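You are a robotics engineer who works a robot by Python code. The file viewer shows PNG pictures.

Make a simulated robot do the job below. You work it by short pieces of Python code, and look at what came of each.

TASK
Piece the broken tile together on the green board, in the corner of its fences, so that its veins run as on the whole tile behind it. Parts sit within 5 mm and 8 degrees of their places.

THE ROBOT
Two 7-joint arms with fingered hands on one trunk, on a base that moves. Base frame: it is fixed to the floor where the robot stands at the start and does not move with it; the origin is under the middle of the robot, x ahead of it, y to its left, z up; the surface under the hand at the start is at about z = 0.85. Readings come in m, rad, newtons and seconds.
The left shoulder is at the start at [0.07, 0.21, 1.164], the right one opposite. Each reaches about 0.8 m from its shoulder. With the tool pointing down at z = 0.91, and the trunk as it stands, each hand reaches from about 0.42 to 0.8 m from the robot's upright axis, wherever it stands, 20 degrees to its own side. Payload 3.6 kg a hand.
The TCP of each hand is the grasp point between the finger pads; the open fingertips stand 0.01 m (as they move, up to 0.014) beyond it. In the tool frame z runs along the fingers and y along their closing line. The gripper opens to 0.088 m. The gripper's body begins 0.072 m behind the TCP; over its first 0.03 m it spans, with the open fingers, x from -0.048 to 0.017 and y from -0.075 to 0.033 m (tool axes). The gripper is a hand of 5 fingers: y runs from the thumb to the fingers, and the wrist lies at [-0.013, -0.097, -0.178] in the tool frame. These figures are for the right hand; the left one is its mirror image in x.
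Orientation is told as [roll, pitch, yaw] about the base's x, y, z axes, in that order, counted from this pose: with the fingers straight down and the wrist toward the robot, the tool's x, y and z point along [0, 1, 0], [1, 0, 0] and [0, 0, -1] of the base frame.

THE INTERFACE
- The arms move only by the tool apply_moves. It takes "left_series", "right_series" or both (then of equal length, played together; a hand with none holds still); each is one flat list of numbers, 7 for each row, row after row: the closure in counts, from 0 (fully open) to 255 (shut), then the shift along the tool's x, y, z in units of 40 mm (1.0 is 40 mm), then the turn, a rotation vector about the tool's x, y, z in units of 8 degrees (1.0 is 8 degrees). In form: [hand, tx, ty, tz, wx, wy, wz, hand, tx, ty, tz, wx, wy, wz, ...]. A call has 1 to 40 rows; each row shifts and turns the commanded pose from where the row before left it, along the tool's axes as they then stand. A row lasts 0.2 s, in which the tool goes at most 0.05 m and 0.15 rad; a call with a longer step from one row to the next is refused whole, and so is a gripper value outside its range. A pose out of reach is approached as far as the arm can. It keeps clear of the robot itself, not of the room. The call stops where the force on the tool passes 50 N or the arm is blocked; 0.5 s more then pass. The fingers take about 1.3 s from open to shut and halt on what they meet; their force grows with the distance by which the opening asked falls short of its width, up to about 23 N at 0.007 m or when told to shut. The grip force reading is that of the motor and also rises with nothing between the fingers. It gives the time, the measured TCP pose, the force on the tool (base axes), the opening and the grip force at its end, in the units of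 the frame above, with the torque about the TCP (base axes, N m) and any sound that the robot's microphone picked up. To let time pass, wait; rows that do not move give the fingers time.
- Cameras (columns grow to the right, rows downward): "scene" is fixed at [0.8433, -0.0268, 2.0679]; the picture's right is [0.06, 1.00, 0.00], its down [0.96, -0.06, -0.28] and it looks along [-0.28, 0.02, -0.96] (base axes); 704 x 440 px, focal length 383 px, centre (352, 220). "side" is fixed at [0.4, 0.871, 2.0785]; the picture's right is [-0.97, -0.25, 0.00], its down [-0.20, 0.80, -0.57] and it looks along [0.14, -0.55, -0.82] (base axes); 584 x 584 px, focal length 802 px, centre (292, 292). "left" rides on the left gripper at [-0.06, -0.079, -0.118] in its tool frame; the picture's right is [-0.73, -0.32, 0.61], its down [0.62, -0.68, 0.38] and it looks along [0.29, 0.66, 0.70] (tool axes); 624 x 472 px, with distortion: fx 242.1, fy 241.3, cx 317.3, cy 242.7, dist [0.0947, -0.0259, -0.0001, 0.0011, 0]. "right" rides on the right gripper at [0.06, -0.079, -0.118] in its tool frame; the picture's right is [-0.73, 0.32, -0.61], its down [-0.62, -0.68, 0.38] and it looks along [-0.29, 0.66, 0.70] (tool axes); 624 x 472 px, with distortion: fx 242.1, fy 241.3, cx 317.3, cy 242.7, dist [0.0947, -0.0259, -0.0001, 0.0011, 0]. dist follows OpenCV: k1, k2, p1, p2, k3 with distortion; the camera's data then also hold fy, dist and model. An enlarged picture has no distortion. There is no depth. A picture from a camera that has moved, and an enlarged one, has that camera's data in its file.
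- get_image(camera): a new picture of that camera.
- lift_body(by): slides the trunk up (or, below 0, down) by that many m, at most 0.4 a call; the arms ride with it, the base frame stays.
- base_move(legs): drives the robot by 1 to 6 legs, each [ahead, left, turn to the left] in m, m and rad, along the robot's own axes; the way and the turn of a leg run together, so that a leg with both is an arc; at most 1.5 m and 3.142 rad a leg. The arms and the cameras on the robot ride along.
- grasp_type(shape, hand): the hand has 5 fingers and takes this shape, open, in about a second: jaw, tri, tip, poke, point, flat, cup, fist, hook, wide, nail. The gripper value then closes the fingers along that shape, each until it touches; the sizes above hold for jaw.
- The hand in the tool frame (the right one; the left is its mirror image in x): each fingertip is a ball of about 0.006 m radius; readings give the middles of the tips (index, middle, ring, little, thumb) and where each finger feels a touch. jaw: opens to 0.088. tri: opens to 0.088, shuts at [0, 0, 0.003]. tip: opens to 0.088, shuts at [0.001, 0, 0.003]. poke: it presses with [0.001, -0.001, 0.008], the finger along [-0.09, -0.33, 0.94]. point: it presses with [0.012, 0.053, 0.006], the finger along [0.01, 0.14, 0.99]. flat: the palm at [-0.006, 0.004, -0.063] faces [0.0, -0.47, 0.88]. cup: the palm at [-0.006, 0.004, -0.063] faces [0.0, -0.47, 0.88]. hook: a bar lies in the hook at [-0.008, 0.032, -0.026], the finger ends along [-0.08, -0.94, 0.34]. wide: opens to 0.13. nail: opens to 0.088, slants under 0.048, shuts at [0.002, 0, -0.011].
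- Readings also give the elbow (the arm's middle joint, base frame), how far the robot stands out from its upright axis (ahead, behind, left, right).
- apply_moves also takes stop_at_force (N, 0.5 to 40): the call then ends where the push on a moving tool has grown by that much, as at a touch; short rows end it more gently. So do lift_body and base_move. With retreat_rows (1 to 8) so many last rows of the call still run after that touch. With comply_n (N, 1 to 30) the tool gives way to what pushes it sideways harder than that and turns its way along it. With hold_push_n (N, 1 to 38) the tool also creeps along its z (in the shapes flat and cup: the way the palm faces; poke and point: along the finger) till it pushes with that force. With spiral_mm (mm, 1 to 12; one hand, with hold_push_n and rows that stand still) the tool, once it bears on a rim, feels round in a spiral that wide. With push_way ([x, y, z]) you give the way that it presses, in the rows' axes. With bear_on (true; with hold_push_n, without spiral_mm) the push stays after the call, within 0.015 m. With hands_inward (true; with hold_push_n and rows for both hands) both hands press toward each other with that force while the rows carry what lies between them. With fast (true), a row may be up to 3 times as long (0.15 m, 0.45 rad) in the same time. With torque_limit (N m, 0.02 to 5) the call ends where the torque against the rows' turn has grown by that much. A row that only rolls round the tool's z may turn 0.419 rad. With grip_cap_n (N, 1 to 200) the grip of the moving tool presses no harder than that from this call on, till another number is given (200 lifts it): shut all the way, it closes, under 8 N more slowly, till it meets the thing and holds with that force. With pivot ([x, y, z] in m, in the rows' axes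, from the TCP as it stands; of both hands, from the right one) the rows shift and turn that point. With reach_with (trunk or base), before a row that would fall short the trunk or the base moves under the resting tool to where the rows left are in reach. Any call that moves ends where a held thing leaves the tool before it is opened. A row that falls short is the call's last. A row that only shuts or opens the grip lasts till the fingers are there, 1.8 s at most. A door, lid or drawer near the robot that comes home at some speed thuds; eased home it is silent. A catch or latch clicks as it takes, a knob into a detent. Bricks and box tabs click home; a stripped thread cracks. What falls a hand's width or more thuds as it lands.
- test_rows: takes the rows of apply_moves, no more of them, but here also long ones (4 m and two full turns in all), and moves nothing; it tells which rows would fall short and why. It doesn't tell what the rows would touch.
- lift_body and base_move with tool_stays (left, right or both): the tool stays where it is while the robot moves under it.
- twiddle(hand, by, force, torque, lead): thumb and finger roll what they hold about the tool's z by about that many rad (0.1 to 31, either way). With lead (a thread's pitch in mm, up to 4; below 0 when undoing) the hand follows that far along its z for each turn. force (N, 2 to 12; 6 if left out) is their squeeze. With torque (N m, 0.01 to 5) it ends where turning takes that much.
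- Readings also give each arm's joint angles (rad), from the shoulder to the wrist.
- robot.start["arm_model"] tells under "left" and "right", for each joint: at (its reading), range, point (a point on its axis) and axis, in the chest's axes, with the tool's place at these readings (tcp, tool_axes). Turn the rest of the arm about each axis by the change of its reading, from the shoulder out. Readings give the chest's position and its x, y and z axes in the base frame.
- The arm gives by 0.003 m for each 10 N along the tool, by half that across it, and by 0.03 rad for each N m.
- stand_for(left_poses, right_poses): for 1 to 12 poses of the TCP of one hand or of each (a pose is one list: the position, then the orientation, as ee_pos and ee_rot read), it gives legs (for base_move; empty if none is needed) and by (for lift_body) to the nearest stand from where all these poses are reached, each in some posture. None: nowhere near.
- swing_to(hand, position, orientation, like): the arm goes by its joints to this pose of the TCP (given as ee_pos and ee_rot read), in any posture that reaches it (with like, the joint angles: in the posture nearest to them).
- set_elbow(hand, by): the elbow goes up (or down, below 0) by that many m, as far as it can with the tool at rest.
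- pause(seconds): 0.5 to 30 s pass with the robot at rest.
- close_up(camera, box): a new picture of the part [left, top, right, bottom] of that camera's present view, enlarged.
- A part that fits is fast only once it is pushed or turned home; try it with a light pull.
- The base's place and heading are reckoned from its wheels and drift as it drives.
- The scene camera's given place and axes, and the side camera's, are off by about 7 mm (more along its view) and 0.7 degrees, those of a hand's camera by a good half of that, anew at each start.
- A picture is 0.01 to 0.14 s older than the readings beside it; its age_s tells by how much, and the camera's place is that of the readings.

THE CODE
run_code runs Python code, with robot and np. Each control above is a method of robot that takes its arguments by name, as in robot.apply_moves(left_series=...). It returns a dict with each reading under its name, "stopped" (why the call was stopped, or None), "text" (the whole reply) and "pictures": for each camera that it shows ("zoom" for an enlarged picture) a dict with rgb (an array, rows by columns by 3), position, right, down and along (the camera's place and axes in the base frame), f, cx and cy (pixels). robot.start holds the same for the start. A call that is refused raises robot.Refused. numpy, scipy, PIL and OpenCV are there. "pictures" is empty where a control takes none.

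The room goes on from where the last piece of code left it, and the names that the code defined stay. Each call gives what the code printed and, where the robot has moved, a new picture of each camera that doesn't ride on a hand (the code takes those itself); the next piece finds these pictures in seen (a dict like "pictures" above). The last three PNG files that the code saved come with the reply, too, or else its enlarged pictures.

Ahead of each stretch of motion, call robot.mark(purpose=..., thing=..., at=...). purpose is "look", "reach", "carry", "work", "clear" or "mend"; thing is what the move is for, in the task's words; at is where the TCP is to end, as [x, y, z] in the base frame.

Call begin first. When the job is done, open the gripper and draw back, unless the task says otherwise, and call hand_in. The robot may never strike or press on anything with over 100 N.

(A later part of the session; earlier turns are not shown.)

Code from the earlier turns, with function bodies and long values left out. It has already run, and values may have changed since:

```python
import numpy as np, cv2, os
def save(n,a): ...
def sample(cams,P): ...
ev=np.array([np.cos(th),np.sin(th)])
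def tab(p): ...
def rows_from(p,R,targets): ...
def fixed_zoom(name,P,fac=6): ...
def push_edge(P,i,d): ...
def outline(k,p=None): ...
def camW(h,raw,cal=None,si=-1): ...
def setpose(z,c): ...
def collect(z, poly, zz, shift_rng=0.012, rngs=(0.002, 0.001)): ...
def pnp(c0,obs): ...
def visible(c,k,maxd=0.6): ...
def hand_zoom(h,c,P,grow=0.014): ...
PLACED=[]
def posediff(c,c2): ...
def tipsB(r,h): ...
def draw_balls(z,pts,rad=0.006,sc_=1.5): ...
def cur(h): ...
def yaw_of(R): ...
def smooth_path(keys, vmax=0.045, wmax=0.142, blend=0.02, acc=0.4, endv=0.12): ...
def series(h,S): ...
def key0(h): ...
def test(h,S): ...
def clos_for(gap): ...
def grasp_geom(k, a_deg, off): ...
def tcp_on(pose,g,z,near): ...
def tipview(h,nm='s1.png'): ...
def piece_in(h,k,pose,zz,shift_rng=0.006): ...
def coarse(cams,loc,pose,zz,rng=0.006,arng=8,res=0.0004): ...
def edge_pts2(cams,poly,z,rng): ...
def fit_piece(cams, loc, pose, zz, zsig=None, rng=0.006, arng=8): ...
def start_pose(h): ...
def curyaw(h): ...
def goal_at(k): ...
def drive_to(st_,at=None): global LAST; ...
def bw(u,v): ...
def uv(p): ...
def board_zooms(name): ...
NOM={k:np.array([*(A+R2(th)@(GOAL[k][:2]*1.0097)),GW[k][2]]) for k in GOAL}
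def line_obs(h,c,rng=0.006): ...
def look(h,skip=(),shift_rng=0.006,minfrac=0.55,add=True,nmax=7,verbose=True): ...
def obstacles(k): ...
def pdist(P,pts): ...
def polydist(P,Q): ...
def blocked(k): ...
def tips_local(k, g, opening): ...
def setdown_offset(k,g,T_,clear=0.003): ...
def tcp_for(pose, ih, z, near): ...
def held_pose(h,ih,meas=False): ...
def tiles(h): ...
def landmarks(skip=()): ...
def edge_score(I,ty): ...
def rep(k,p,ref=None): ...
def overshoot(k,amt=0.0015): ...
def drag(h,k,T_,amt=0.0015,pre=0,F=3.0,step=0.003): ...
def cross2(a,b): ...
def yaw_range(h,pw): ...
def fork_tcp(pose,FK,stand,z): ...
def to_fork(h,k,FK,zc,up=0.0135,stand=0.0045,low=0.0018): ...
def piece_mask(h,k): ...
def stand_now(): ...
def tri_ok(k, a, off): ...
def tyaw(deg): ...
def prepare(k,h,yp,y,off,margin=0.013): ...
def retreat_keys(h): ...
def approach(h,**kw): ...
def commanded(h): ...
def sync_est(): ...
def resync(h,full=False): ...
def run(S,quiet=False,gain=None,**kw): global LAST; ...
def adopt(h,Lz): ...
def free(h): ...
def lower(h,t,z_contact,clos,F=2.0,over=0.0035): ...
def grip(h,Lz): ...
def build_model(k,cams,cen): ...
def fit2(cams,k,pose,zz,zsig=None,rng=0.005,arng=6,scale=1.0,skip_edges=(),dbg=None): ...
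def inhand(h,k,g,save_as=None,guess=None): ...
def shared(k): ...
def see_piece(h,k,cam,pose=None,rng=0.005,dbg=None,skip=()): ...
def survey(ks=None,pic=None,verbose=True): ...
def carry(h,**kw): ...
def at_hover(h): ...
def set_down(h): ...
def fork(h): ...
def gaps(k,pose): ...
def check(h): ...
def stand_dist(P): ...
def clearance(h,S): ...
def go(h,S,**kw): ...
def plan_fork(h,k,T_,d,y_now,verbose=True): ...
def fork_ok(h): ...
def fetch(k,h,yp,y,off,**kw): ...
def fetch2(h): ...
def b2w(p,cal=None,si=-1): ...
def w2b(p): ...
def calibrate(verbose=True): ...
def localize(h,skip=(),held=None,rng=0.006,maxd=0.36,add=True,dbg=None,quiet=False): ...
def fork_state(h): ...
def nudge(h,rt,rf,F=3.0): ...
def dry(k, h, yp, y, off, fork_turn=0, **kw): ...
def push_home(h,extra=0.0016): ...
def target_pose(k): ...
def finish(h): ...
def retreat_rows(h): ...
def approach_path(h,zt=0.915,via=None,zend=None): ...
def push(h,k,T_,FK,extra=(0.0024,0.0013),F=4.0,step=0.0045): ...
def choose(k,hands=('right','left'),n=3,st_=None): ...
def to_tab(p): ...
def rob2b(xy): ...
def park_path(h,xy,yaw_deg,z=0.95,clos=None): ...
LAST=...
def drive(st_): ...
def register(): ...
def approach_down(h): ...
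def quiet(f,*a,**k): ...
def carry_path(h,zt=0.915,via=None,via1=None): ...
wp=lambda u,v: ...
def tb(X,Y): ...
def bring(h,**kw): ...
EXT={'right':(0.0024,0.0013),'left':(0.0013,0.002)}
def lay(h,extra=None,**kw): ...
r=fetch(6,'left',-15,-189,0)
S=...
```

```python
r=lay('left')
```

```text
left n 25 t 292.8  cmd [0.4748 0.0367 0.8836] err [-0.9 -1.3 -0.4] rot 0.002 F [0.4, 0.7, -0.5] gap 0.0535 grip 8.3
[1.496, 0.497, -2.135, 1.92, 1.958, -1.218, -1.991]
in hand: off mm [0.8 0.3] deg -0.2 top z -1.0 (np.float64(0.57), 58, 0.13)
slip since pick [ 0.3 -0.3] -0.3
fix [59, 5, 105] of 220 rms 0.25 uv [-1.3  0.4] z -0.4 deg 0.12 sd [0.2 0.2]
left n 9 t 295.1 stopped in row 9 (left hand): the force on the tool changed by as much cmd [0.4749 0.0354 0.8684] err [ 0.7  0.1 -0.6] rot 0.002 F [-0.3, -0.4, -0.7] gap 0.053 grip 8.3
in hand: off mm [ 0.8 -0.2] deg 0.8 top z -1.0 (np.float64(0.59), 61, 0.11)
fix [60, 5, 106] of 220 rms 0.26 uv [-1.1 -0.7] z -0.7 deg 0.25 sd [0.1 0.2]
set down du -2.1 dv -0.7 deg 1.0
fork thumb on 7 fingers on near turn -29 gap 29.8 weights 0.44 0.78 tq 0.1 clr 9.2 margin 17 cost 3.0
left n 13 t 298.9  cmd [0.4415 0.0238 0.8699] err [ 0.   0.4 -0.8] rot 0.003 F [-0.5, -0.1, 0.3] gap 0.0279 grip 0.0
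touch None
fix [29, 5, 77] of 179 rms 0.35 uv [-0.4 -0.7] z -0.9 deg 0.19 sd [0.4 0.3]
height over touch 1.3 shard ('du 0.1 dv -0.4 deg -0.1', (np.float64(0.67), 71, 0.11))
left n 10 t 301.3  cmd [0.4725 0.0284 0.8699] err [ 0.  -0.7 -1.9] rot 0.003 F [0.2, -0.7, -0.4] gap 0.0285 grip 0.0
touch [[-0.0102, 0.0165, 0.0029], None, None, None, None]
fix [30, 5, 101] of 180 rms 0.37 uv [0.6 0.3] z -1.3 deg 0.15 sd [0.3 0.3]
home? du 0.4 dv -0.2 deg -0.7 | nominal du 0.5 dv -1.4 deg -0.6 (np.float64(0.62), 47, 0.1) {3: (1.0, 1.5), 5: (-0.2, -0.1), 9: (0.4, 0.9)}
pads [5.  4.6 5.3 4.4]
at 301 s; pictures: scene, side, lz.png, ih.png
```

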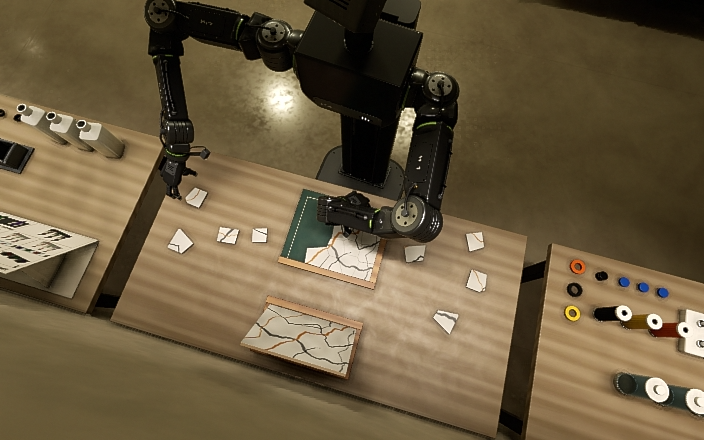

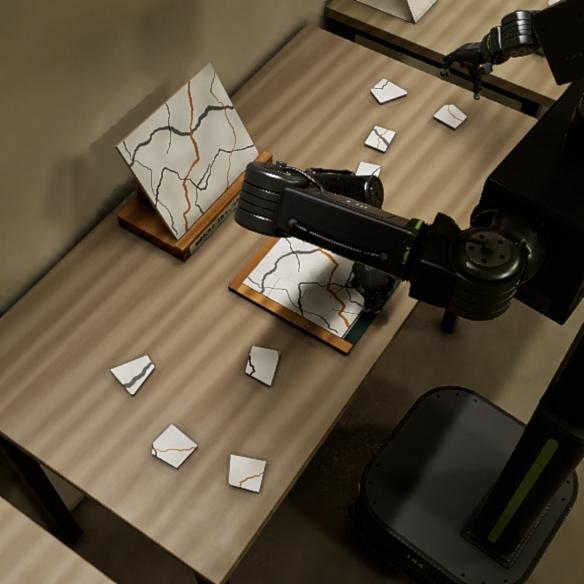

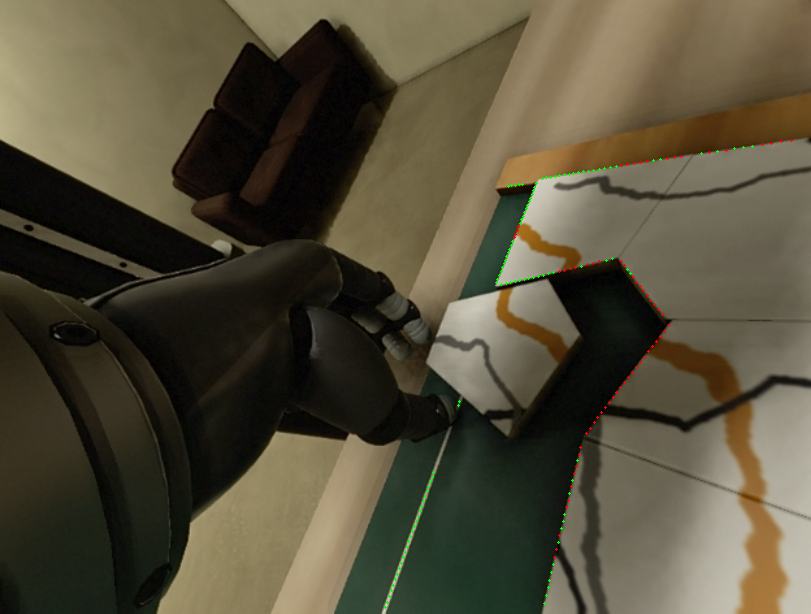

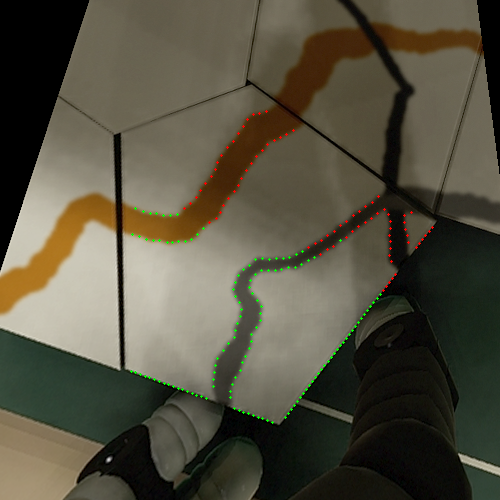

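```python
finish('left')
choose(7,hands=('left',),n=4)
print(key0('left'))
print(dry(7,'left',-79,-99,0,fork_turn=-20))
print(dry(7,'left',-157,-177,0,fork_turn=-20))
```

```text
7 23.4 ('left', -79, -99, 0, 55, True, (81, 0, 10.4, 0.019, 0.0616, 6, 4))
   7 20.3 ('left', -157, -177, 0, 11, True, (3, 0, 3.0, 0.0218, 0.0501, 0, 'near'))
[np.float64(0.4724572470144676), np.float64(0.02838899028000212), np.float64(0.86986), np.float64(-4.139677460569185), np.float64(168.6507829187432)]
(8, 'every row is in reach')
(7, 'every row is in reach')
at 301 s; pictures: scene, side
```

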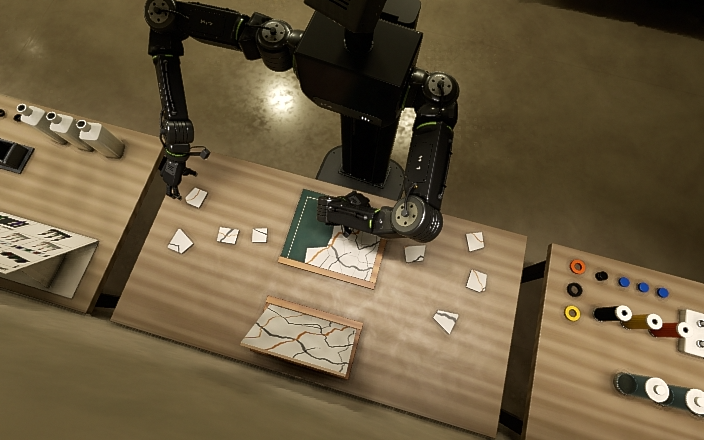

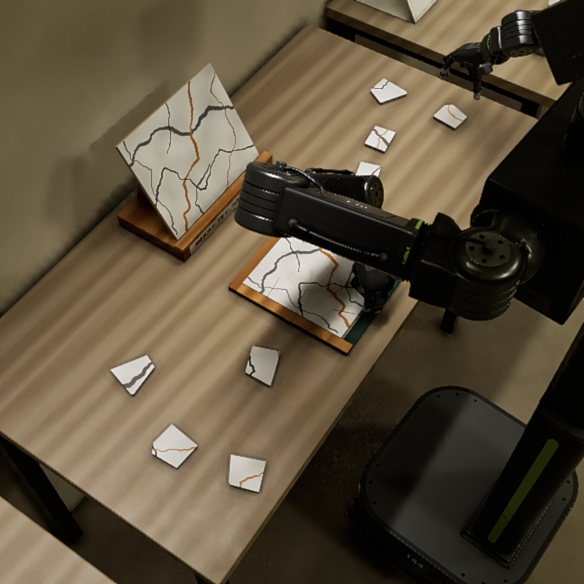

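```python
r=fetch(7,'left',-79,-99,0)
print(r)
if r is not None:
    S=carry_path('left'); print(len(S),test('left',S),clearance('left',S))
```

```text
shard 7 width 61.6 clearance at pick 43 mm
left n 24 t 306.6  cmd [0.6185 0.2011 0.8758] err [ 1.3  0.5 -0.6] rot 0.006 F [0.1, -0.1, -0.7] gap 0.0786 grip 0.0
[1.443, 1.438, -2.122, 1.887, 2.129, -0.6, -1.368]
1 du -0.9 dv 0.9 deg -1.1 moved 0.0 scene (np.float64(1.0), 70, 0.12)
0 du -1.0 dv -1.3 deg 0.0 moved 0.0 scene (np.float64(1.0), 82, 0.11)
3 du 0.1 dv -1.0 deg -0.0 moved 0.0 scene (np.float64(1.0), 68, 0.09)
6 du 0.5 dv -1.5 deg -0.5 moved 0.1 scene (np.float64(1.0), 61, 0.07)
fix [18, 5, 173] of 230 rms 0.62 uv [-1.9  0.1] z -0.1 deg -0.12 sd [0.6 0.4]
shard to pick ('du 0.2 dv -0.2 deg 0.1', (np.float64(0.41), 31, 0.07))
left n 10 t 308.8 stopped in row 8 (left hand): the force on the tool changed by as much cmd [0.6183 0.1989 0.8604] err [ 1.  -0.5  0. ] rot 0.005 F [-0.1, -1.1, -0.6] gap 0.0785 grip 0.0
left n 1 t 310.2  cmd [0.6183 0.1989 0.8604] err [-0.  -0.3  0.2] rot 0.005 F [0.8, -0.8, 1.0] gap 0.0634 grip 6.3
[None, [0.0082, 0.0278, 0.0071], None, None, [-0.0012, -0.035, 0.0021]]
in hand: off mm [-3.7 -0.1] deg 0.1 top z -1.8 (np.float64(0.36), 22, 0.04)
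(array([-4.40428702e-03, -8.93948989e-05,  1.71857557e+00]), np.float64(-0.001764167313982451), np.float64(0.36), 22)
target du 0.2 dv -1.8 deg -0.1 offset uv [17.9  6.4]
10 every row is in reach 0.20095054264576068
at 310 s; pictures: scene, side, b.png, ih.png
```

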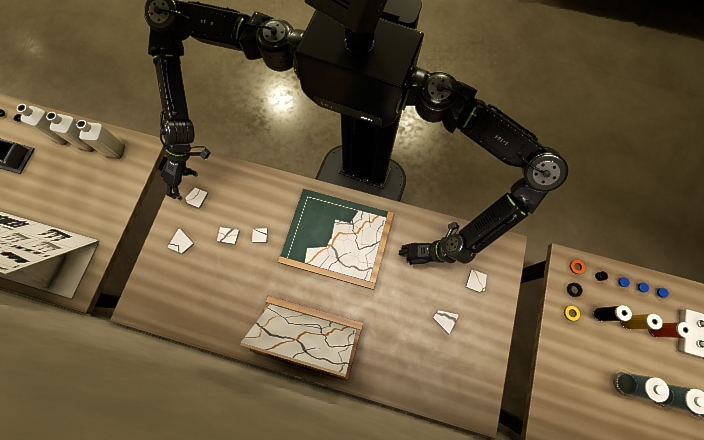

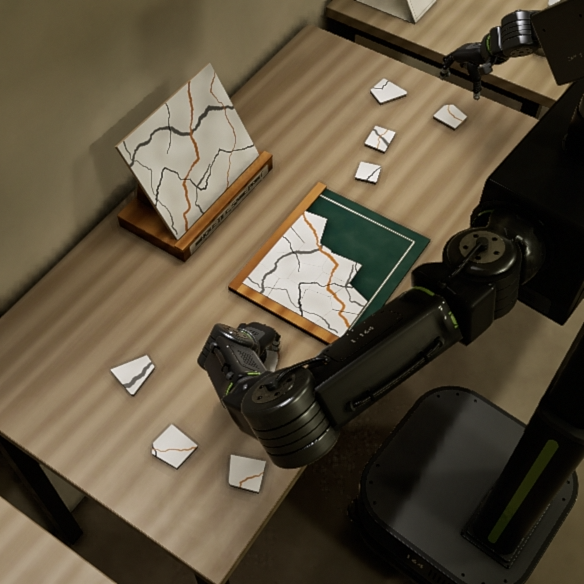

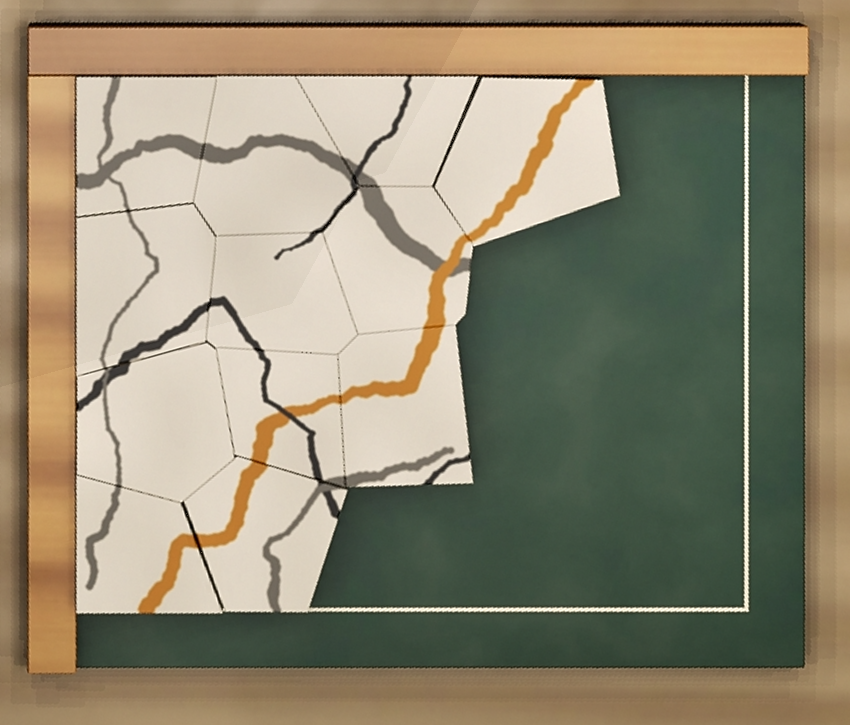

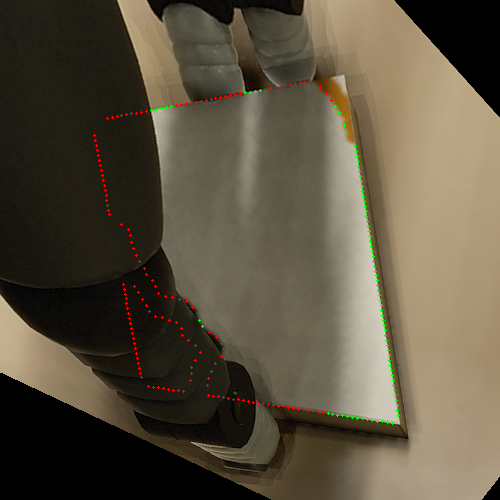

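```python
r=robot.get_image(camera='left'); print([k for k in r.keys()]); print(r['text'][:1500])
print({k:v for k,v in LAST.items() if k.startswith('left')})
```

```text
['stopped', 'text', 'taken', 'pictures']
taken
{'left_ee_pos': [0.6183, 0.1986, 0.8606], 'left_ee_rot': [-0.002, -0.002, -1.719], 'left_ft_force': [0.8, -0.8, 1.0], 'left_mean force': [-0.09, -0.46, 0.41], 'left_ft_torque': [-0.03, -0.02, 0.0], 'left_finger_gap': 0.0634, 'left_gripper_force': 6.3, 'left_shape': 'tri', 'left_fingertips': [[-0.0077, 0.0373, 0.0037], [0.0068, 0.0304, 0.0043], [0.0211, -0.0052, -0.0458], [0.0312, -0.0066, -0.0509], [0.0003, -0.0412, 0.0031]], 'left_touch': [None, [0.0082, 0.0278, 0.0071], None, None, [-0.0012, -0.035, 0.0021]], 'left_joint angles': [1.393, 1.401, -2.119, 1.855, 2.166, -0.559, -1.415], 'left_elbow': [0.4989, 0.4611, 1.2255], "left joints allow a turn about the tool's z of": [2.967, -0.349]}
at 310 s; pictures: none, as the robot has not moved
```

```python
r=lay('left')
```

```text
left n 10 t 312.8  cmd [ 0.4627 -0.0315  0.8836] err [-1.  -0.4  1.8] rot 0.005 F [0.2, 0.1, -0.1] gap 0.0588 grip 8.5
[1.361, 0.749, -2.056, 2.173, 1.129, -0.522, -0.124]
no shard found in hand
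check the fix
halted
at 313 s; pictures: scene, side, ih.png
```

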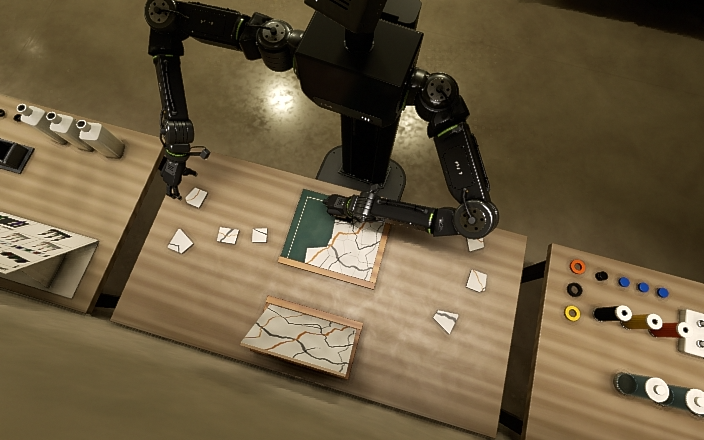

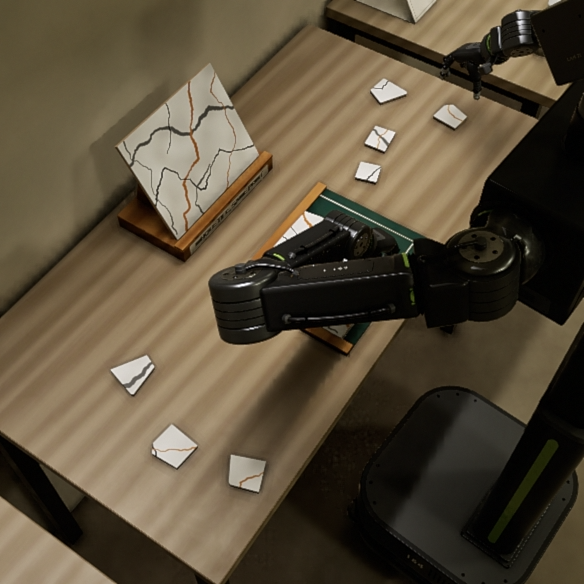

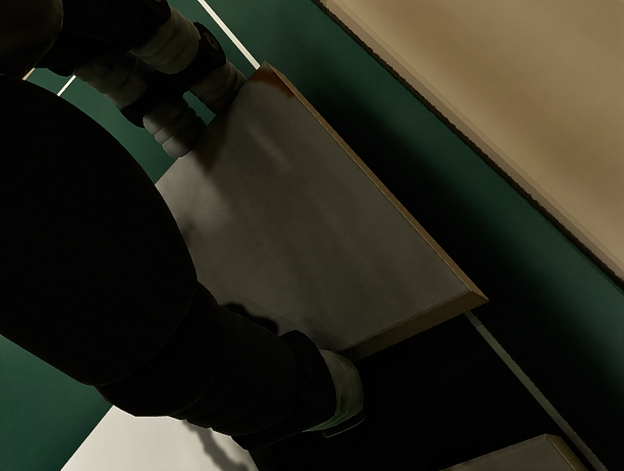

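```python
_hand_zoom0=hand_zoom
def hand_zoom(h,c,P,grow=0.014):
    z=dict(_hand_zoom0(h,c,P,grow)); cen=P.mean(0); Q=np.vstack([cen+(P-cen)*s for s in(0.2,0.4,0.6,0.8)]+[cen+((P+np.roll(P,1,0))/2-cen)*s for s in(0.4,0.6,0.8)])
    I=sample([setpose(z,c)],Q); I=I[~np.isnan(I).any(1)]
    if len(I):
        b=I[:,1]; m=I[b>=np.percentile(b,55)]; v=np.median(m,0)
        if v[2]<80:
            g=np.array([135,130,120])/np.maximum(v,12); z['rgb']=np.clip(cv2.GaussianBlur(z['rgb'].astype(np.float32),(0,0),0.8)*g,0,255).astype(np.uint8); print('gain',g.round(1))
    return z
Lz=at_hover('left')
```

```text
gain [2.3 2.4 3. ]
in hand: off mm [-1.8 -0.3] deg -0.1 top z -2.0 (np.float64(0.26), 15, 0.13)
slip since pick [ 1.9 -0.2] -0.2
fix [6, 2, 104] of 173 rms 0.31 uv [-1.2  1.6] z 0.6 deg 0.3 sd [0.7 0.5]
at 313 s; pictures: ih.png, lz.png
```

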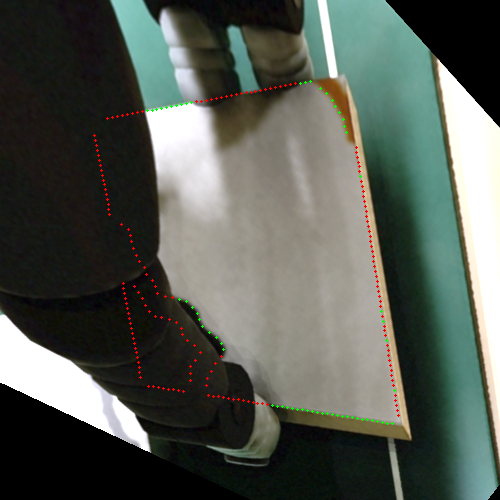

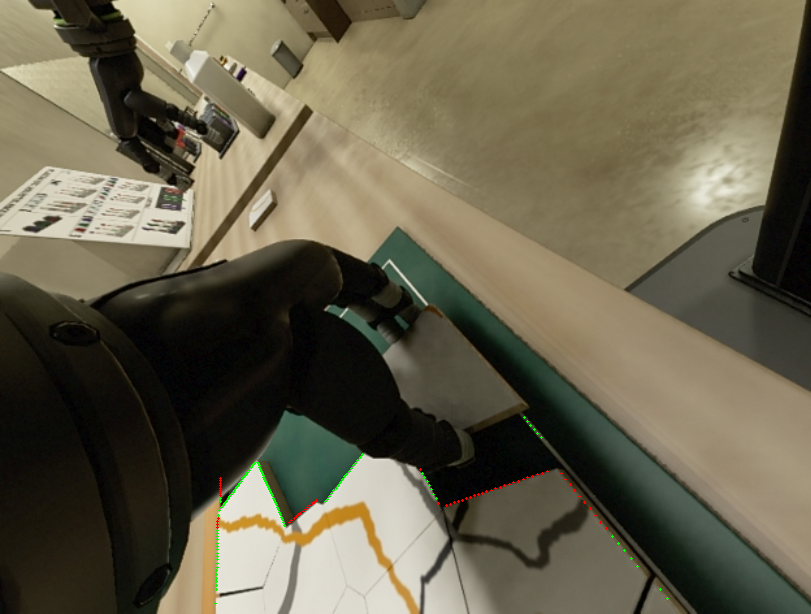

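```python
h='left'
if set_down(h) and fork(h):
    print(fork_ok(h))
    if fork_ok(h): push_home(h,EXT[h])
```

```text
left n 10 t 315.3 stopped in row 10 (left hand): the force on the tool changed by as muc cmd [ 0.4647 -0.0314  0.8668] err [0.5 1.  1.8] rot 0.003 F [1.1, 0.3, -0.6] gap 0.0575 grip 7.8
gain [2.4 2.5 3.2]
in hand: off mm [-2.7 -0.5] deg -0.4 top z -1.1 (np.float64(0.48), 37, 0.11)
fix [10, 0, 66] of 150 rms 0.43 uv [-0.8 -0.8] z 0.8 deg 0.2 sd [0.5 0.4]
set down du -1.8 dv -0.4 deg -0.3
fork thumb on near fingers on 4 turn 41 gap 36.4 weights 0.37 0.94 tq 0.6 clr 20.2 margin 23 cost 1.5
left n 15 t 319.5  cmd [ 0.4369 -0.0443  0.8683] err [ 0.7 -0.7  0.4] rot 0.006 F [0.3, -0.3, 0.5] gap 0.0351 grip 0.1
touch None
fix [66, 0, 58] of 127 rms 0.17 uv [ 1.2 -0.4] z 0.1 deg -0.28 sd [0.2 0.3]
gain [2.7 2.7 3.4]
height over touch 0.8 shard ('du -0.4 dv -0.5 deg 0.5', (np.float64(0.55), 48, 0.16))
True
left n 9 t 321.6  cmd [ 0.4558 -0.0254  0.8683] err [0.1 0.4 0.8] rot 0.005 F [-1.0, -1.9, 0.1] gap 0.0355 grip 0.1
touch [None, [0.0091, 0.0201, 0.0039], None, None, [0.0036, -0.0228, 0.0033]]
fix [111, 0, 12] of 128 rms 0.15 uv [0.9 0.7] z -0.1 deg -0.21 sd [2.2 1.1]
gain [2.7 2.8 3.5]
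home? du -0.1 dv -0.2 deg -0.1 | nominal du 0.0 dv -2.0 deg -0.3 (np.float64(0.49), 29, 0.16) {0: (0.0, 0.3), 6: (0.1, -0.0)}
pads [5.5 5.1 5.4 5. ]
at 322 s; pictures: scene, side, lz.png, ih.png
```

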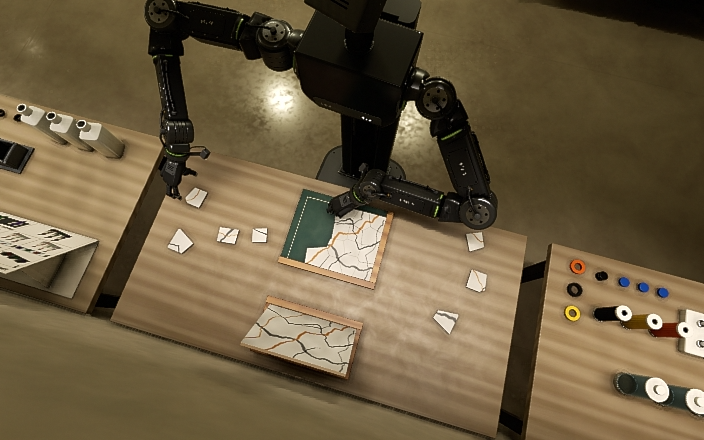

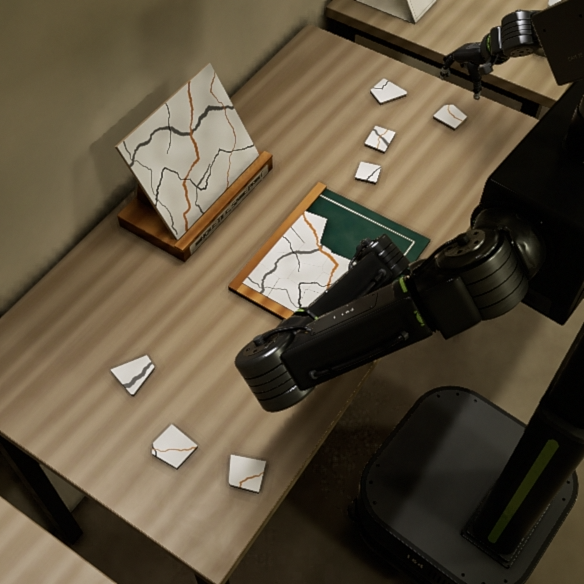

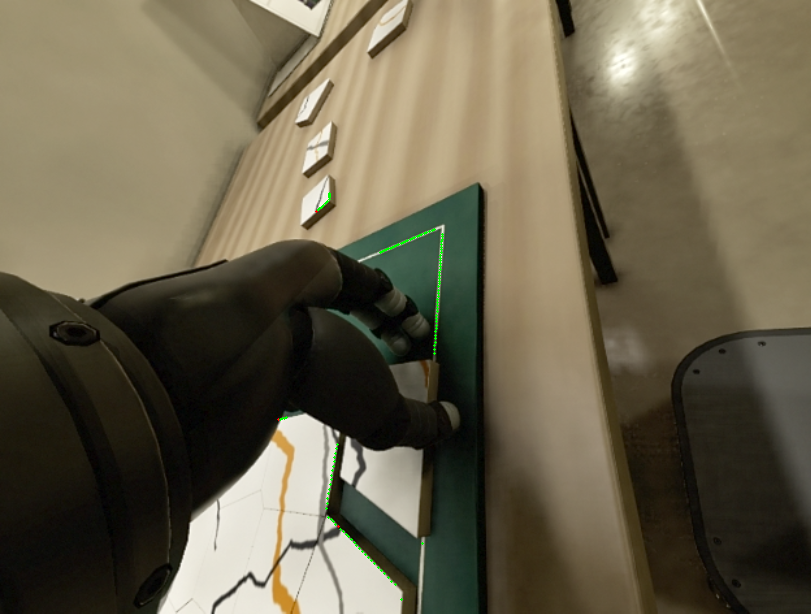

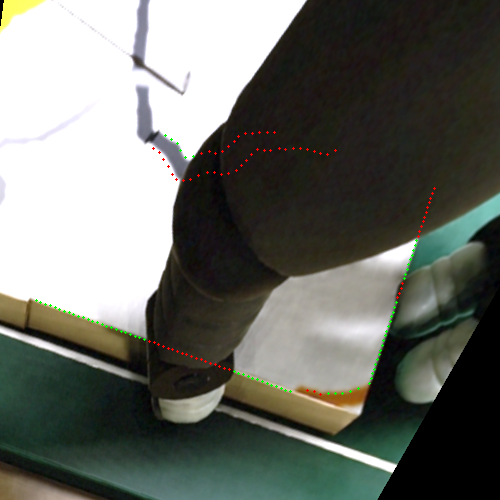

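```python
finish('left')
def hand_zoom(h,c,P,grow=0.014):
    z=dict(_hand_zoom0(h,c,P,grow)); cen=P.mean(0); Q=np.vstack([cen+(P-cen)*s for s in(0.2,0.4,0.6,0.8)]+[cen+((P+np.roll(P,1,0))/2-cen)*s for s in(0.4,0.6,0.8)])
    I=sample([setpose(z,c)],Q); I=I[~np.isnan(I).any(1)]
    if len(I):
        b=I[:,1]; m=I[b>=np.percentile(b,70)]; v=np.median(m,0)
        if 25<v[2]<70:
            g=np.array([120,116,106])/np.maximum(v,12); z['rgb']=np.clip(cv2.GaussianBlur(z['rgb'].astype(np.float32),(0,0),0.8)*g,0,255).astype(np.uint8); print('gain',g.round(1))
    return z
choose(2,hands=('left',),n=4); choose(8,hands=('left',),n=4); choose(4,hands=('left',),n=4)
print(dry(2,'left',71,-93,0,fork_turn=45))
print(dry(8,'left',-68,0,0,fork_turn=-45))
```

```text
2 21.4 ('left', 71, -93, 0, 32, True, (87, 0, 4.0, 0.0106, 0.0628, 16, 15))
   2 -12.7 ('left', -13, -177, 0, 7, True, (3, 0, 17.4, 0.0268, 0.0496, 1, 13))
   8 27.9 ('left', -68, 0, 0, 22, True, (0, 0, 3.7, 0.021, 0.0506, 'far', 15))
   4 33.7 ('left', -6, -90, 0, 56, True, (90, 0, 1.4, 0.016, 0.0598, 7, 14))
   4 0.2 ('left', -90, -174, 0, -2, True, (6, 0, 6.0, 0.0213, 0.0543, 13, 'near'))
(9, 'every row is in reach')
(7, 'every row is in reach')
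at 322 s; pictures: scene, side
```

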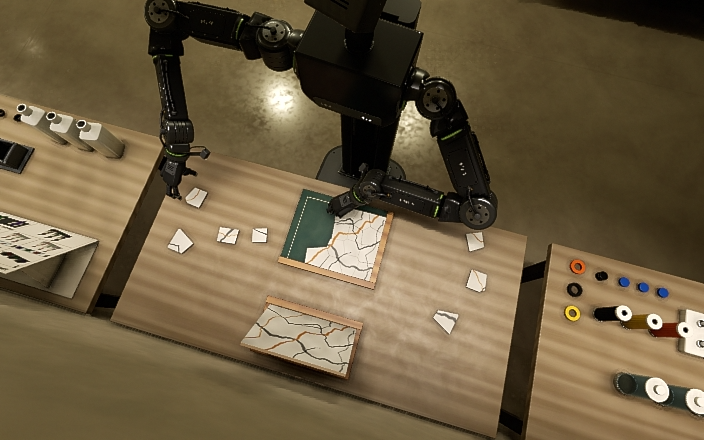

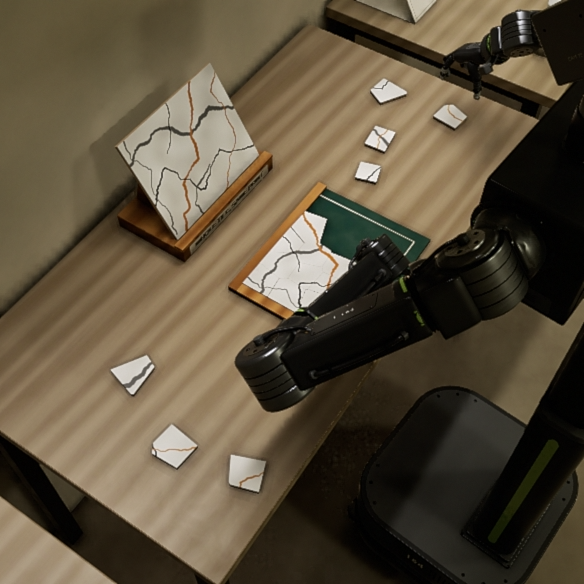

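```python
im=np.full((620,760,3),255,np.uint8)
for k in NOM:
    P=outline(k,NOM[k]); q=np.array([uv(p) for p in P]); q=(q*2500+30).astype(np.int32)
    cv2.fillPoly(im,[q],(200,230,200) if k in PLACED else (245,245,245)); cv2.polylines(im,[q],True,(0,0,0),1); c=q.mean(0).astype(int); cv2.putText(im,str(k),(c[0]-10,c[1]+5),0,0.7,(200,0,0),2)
save('lay.png',im)
```

```text
at 322 s; pictures: lay.png
```

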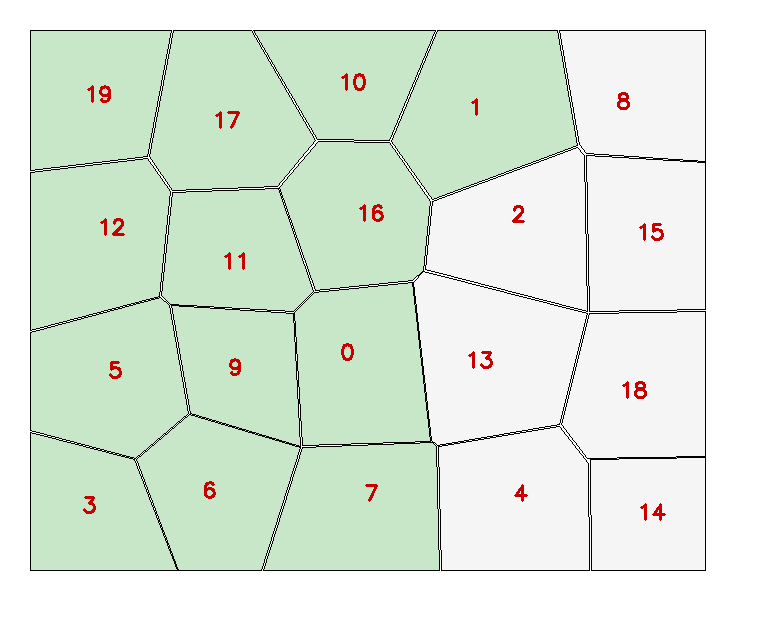

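```python
r=fetch(8,'left',-68,0,0)
print(r)
if r is not None:
    S=carry_path('left'); print(len(S),test('left',S),clearance('left',S))
```

```text
shard 8 width 50.6 clearance at pick 74 mm
NOT RUN 17 left hand would fall short: row 7 (row 7: joint 4 at its end (1 is at the shoulder); short by 0.032 m and 0.017 rad; another posture of the arm reaches the last pose; with reach_with the robot looks for a place from which the rows are in reach) clearance 0.264829513087095
None
at 322 s; pictures: scene, side
```

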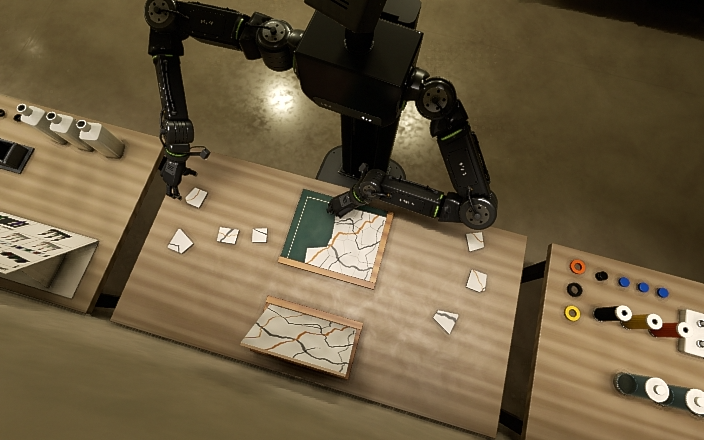

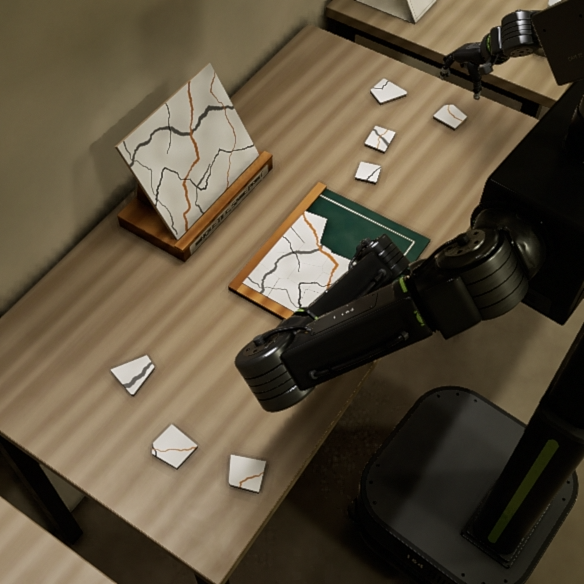

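```python
for d in (0.03,0.05,0.07,0.09):
    S=approach_path('left',via=d*ev); print(d,len(S),test('left',S)[:150],clearance('left',S))
S=approach_path('left',via=0.06*ev); print(np.round([[*tab(s[:2]),s[2],np.degrees(s[3])] for s in S],3))
```

```text
0.03 17 every row is in reach 0.2477038493972696
0.05 17 every row is in reach 0.2284660155553366
0.07 18 every row is in reach 0.20894201800119142
0.09 18 every row is in reach 0.1899121421292236
[[  0.436   0.126   0.869 -77.609]
 [  0.434   0.124   0.873 -77.609]
 [  0.434   0.123   0.882 -77.609]
 [  0.436   0.126   0.897 -77.667]
 [  0.454   0.154   0.903 -78.155]
 [  0.476   0.192   0.91  -78.844]
 [  0.489   0.235   0.914 -79.743]
 [  0.49    0.28    0.915 -80.804]
 [  0.489   0.325   0.915 -81.892]
 [  0.488   0.369   0.915 -82.98 ]
 [  0.487   0.414   0.915 -84.068]
 [  0.485   0.459   0.915 -85.155]
 [  0.477   0.503   0.912 -86.101]
 [  0.456   0.539   0.904 -86.636]
 [  0.435   0.562   0.896 -86.864]
 [  0.423   0.576   0.886 -86.997]
 [  0.423   0.576   0.876 -87.001]]
at 322 s; pictures: scene, side
```

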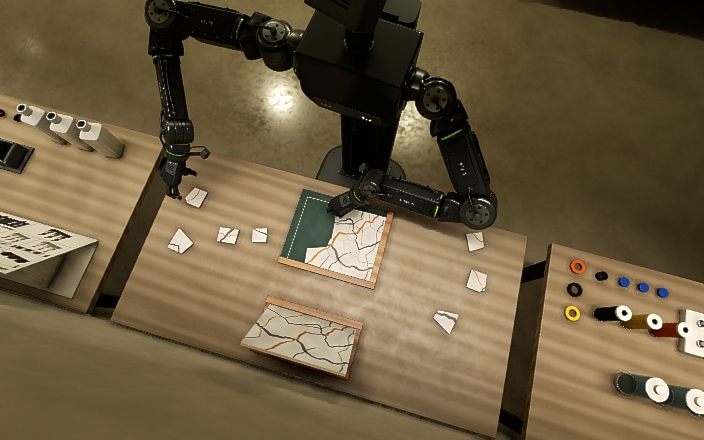

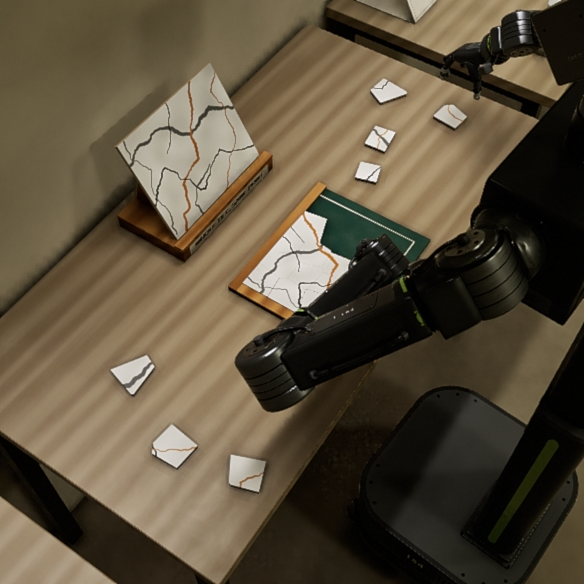

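```python
r=fetch(8,'left',-68,0,0,via=0.05*ev)
print(r)
if r is not None:
    for d in (0,0.03,0.06):
        S=carry_path('left',via=d*ev); print(d,len(S),test('left',S)[:150],clearance('left',S))
```

```text
shard 8 width 50.6 clearance at pick 74 mm
left n 17 t 326.3  cmd [0.5902 0.4029 0.8758] err [ 3.4 -2.6  0.4] rot 0.004 F [-0.4, 0.1, 0.4] gap 0.0638 grip 0.0
[1.321, 1.824, -2.08, 1.658, 2.466, -0.827, -1.908]
0 du -1.0 dv -1.3 deg 0.0 moved 0.0 scene (np.float64(1.0), 70, 0.1)
3 du 0.1 dv -1.0 deg -0.0 moved 0.0 scene (np.float64(1.0), 68, 0.09)
6 du -0.1 dv -1.4 deg -0.2 moved 0.6 scene (np.float64(1.0), 59, 0.05)
7 du -0.6 dv -2.0 deg 0.1 moved 0.6 scene (np.float64(0.98), 54, 0.18)
fix [0, 0, 112] of 141 rms 0.31 uv [-1.2 -1.8] z -0.4 deg 0.22 sd [0.3 0.3]
shard to pick ('du 0.0 dv -0.0 deg -0.0', (np.float64(0.52), 60, 0.11))
left n 10 t 328.8 stopped in row 10 (left hand): the force on the tool changed by as muc cmd [0.5888 0.4026 0.8601] err [ 1.8 -1.5 -0.8] rot 0.004 F [0.2, 0.2, 1.3] gap 0.0635 grip 0.1
left n 1 t 330.4  cmd [0.5888 0.4026 0.8601] err [ 1.5 -1.2 -0.7] rot 0.004 F [0.8, -0.1, 0.9] gap 0.0461 grip 8.1
[[-0.0071, 0.0247, 0.0053], [0.0071, 0.025, 0.0027], None, None, [-0.0012, -0.0266, 0.0028]]
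gain [1.4 1.4 1.6]
in hand: off mm [-1.   1.9] deg 0.4 top z -1.4 (np.float64(0.57), 51, 0.12)
(array([-3.24059762e-04,  1.94415253e-03,  1.52917040e+00]), np.float64(-0.0014283420711871506), np.float64(0.57), 51)
target du -1.9 dv -0.1 deg -0.0 offset uv [ 8.  19.4]
0 17 every row is in reach 0.10038659370850647
0.03 17 every row is in reach 0.10038659370850647
0.06 17 every row is in reach 0.08028284001993265
at 330 s; pictures: scene, side, b.png, ih.png
```

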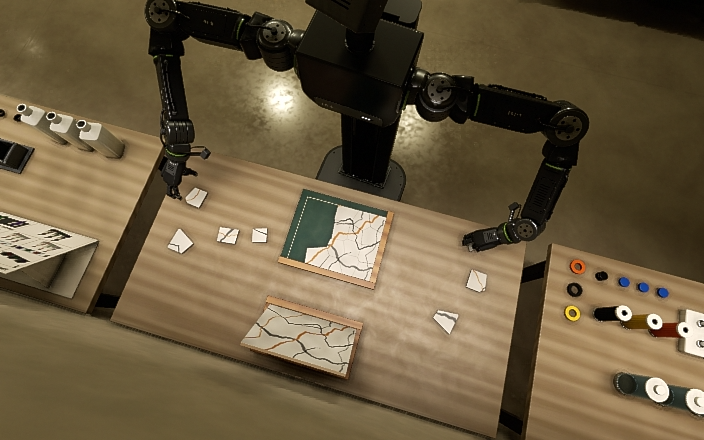

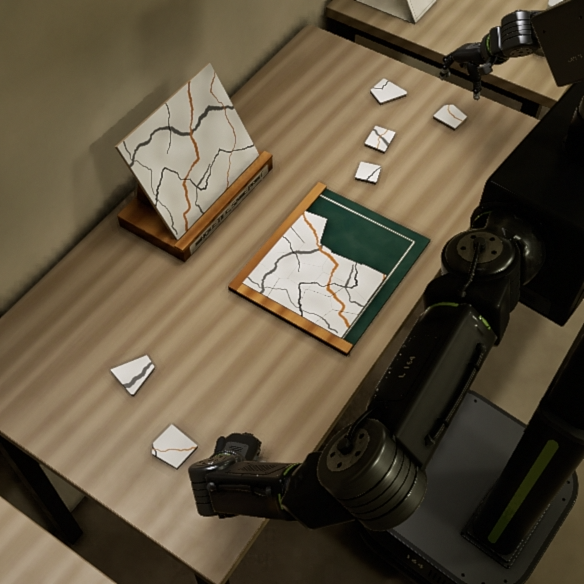

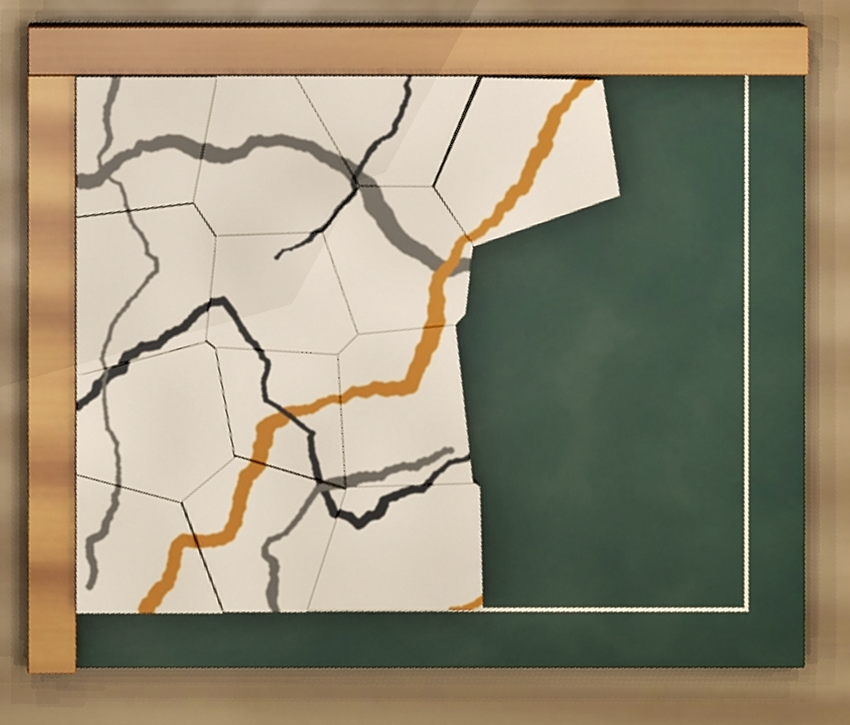

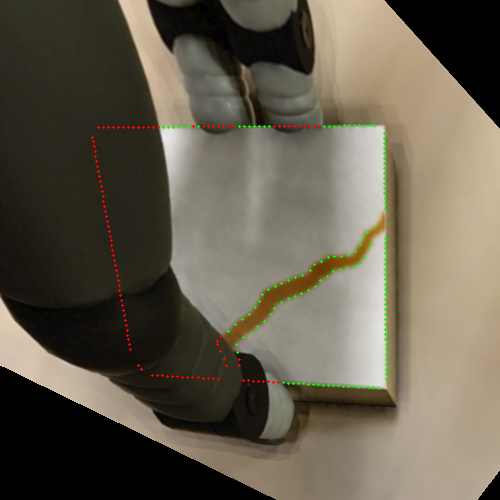

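```python
r=lay('left',via=0.02*ev)
```

```text
left n 17 t 335.2  cmd [ 0.5766 -0.1745  0.8836] err [ 1.  -1.2  1.2] rot 0.002 F [0.1, -0.6, -1.3] gap 0.0458 grip 7.9
[1.386, 0.155, -1.988, 1.71, 0.646, -1.339, 1.944]
in hand: off mm [-1.8  1.2] deg 1.2 top z -1.4 (np.float64(0.54), 49, 0.12)
slip since pick [-0.9 -0.8] 0.8
fix [36, 15, 158] of 262 rms 0.53 uv [ 0.6 -1.7] z -0.5 deg -0.14 sd [0.1 0.3]
left n 9 t 337.3 stopped in row 8 (left hand): the force on the tool changed by as much cmd [ 0.5758 -0.1733  0.8679] err [1.2 1.1 1.6] rot 0.002 F [-0.1, -0.1, -0.5] gap 0.0458 grip 7.6
in hand: off mm [-1.8  1.4] deg 0.5 top z -1.6 (np.float64(0.57), 51, 0.1)
fix [36, 11, 104] of 159 rms 0.27 uv [-1.2  1. ] z -0.3 deg 0.06 sd [0.1 0.3]
set down du -0.9 dv 1.2 deg -0.7
fork thumb on 15 fingers on right turn -56 gap 33.3 weights 0.95 0.39 tq -0.0 clr 16.5 margin 91 cost 2.1
left n 17 t 342.0  cmd [ 0.5445 -0.1841  0.8694] err [-0.3 -0.8  0.5] rot 0.007 F [0.1, -0.8, 0.7] gap 0.0335 grip 0.1
touch None
fix [56, 10, 240] of 317 rms 0.27 uv [-0.4  1.5] z -0.2 deg 0.11 sd [0.2 0.3]
height over touch 1.5 shard ('du -0.6 dv 0.7 deg -0.3', (np.float64(0.33), 28, 0.03))
left n 10 t 344.2  cmd [ 0.576  -0.1813  0.8694] err [-0.2 -0.9  0.5] rot 0.005 F [-1.8, -1.4, 0.2] gap 0.0338 grip 0.1
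touch [None, [0.0098, 0.0192, 0.0034], None, None, [0.0033, -0.0202, 0.003]]
fix [55, 0, 210] of 287 rms 0.25 uv [1.  0.8] z -0.5 deg -0.12 sd [0.3 0.5]
gain [2.  2.  2.3]
home? du 0.1 dv 0.4 deg -0.0 | nominal du -1.8 dv 0.3 deg -0.1 (np.float64(0.5), 34, 0.17) {1: (0.4, -0.6), 'far': (0.4, 0.5)}
pads [5.  5.  5.4 5.1]
at 344 s; pictures: scene, side, lz.png, ih.png
```

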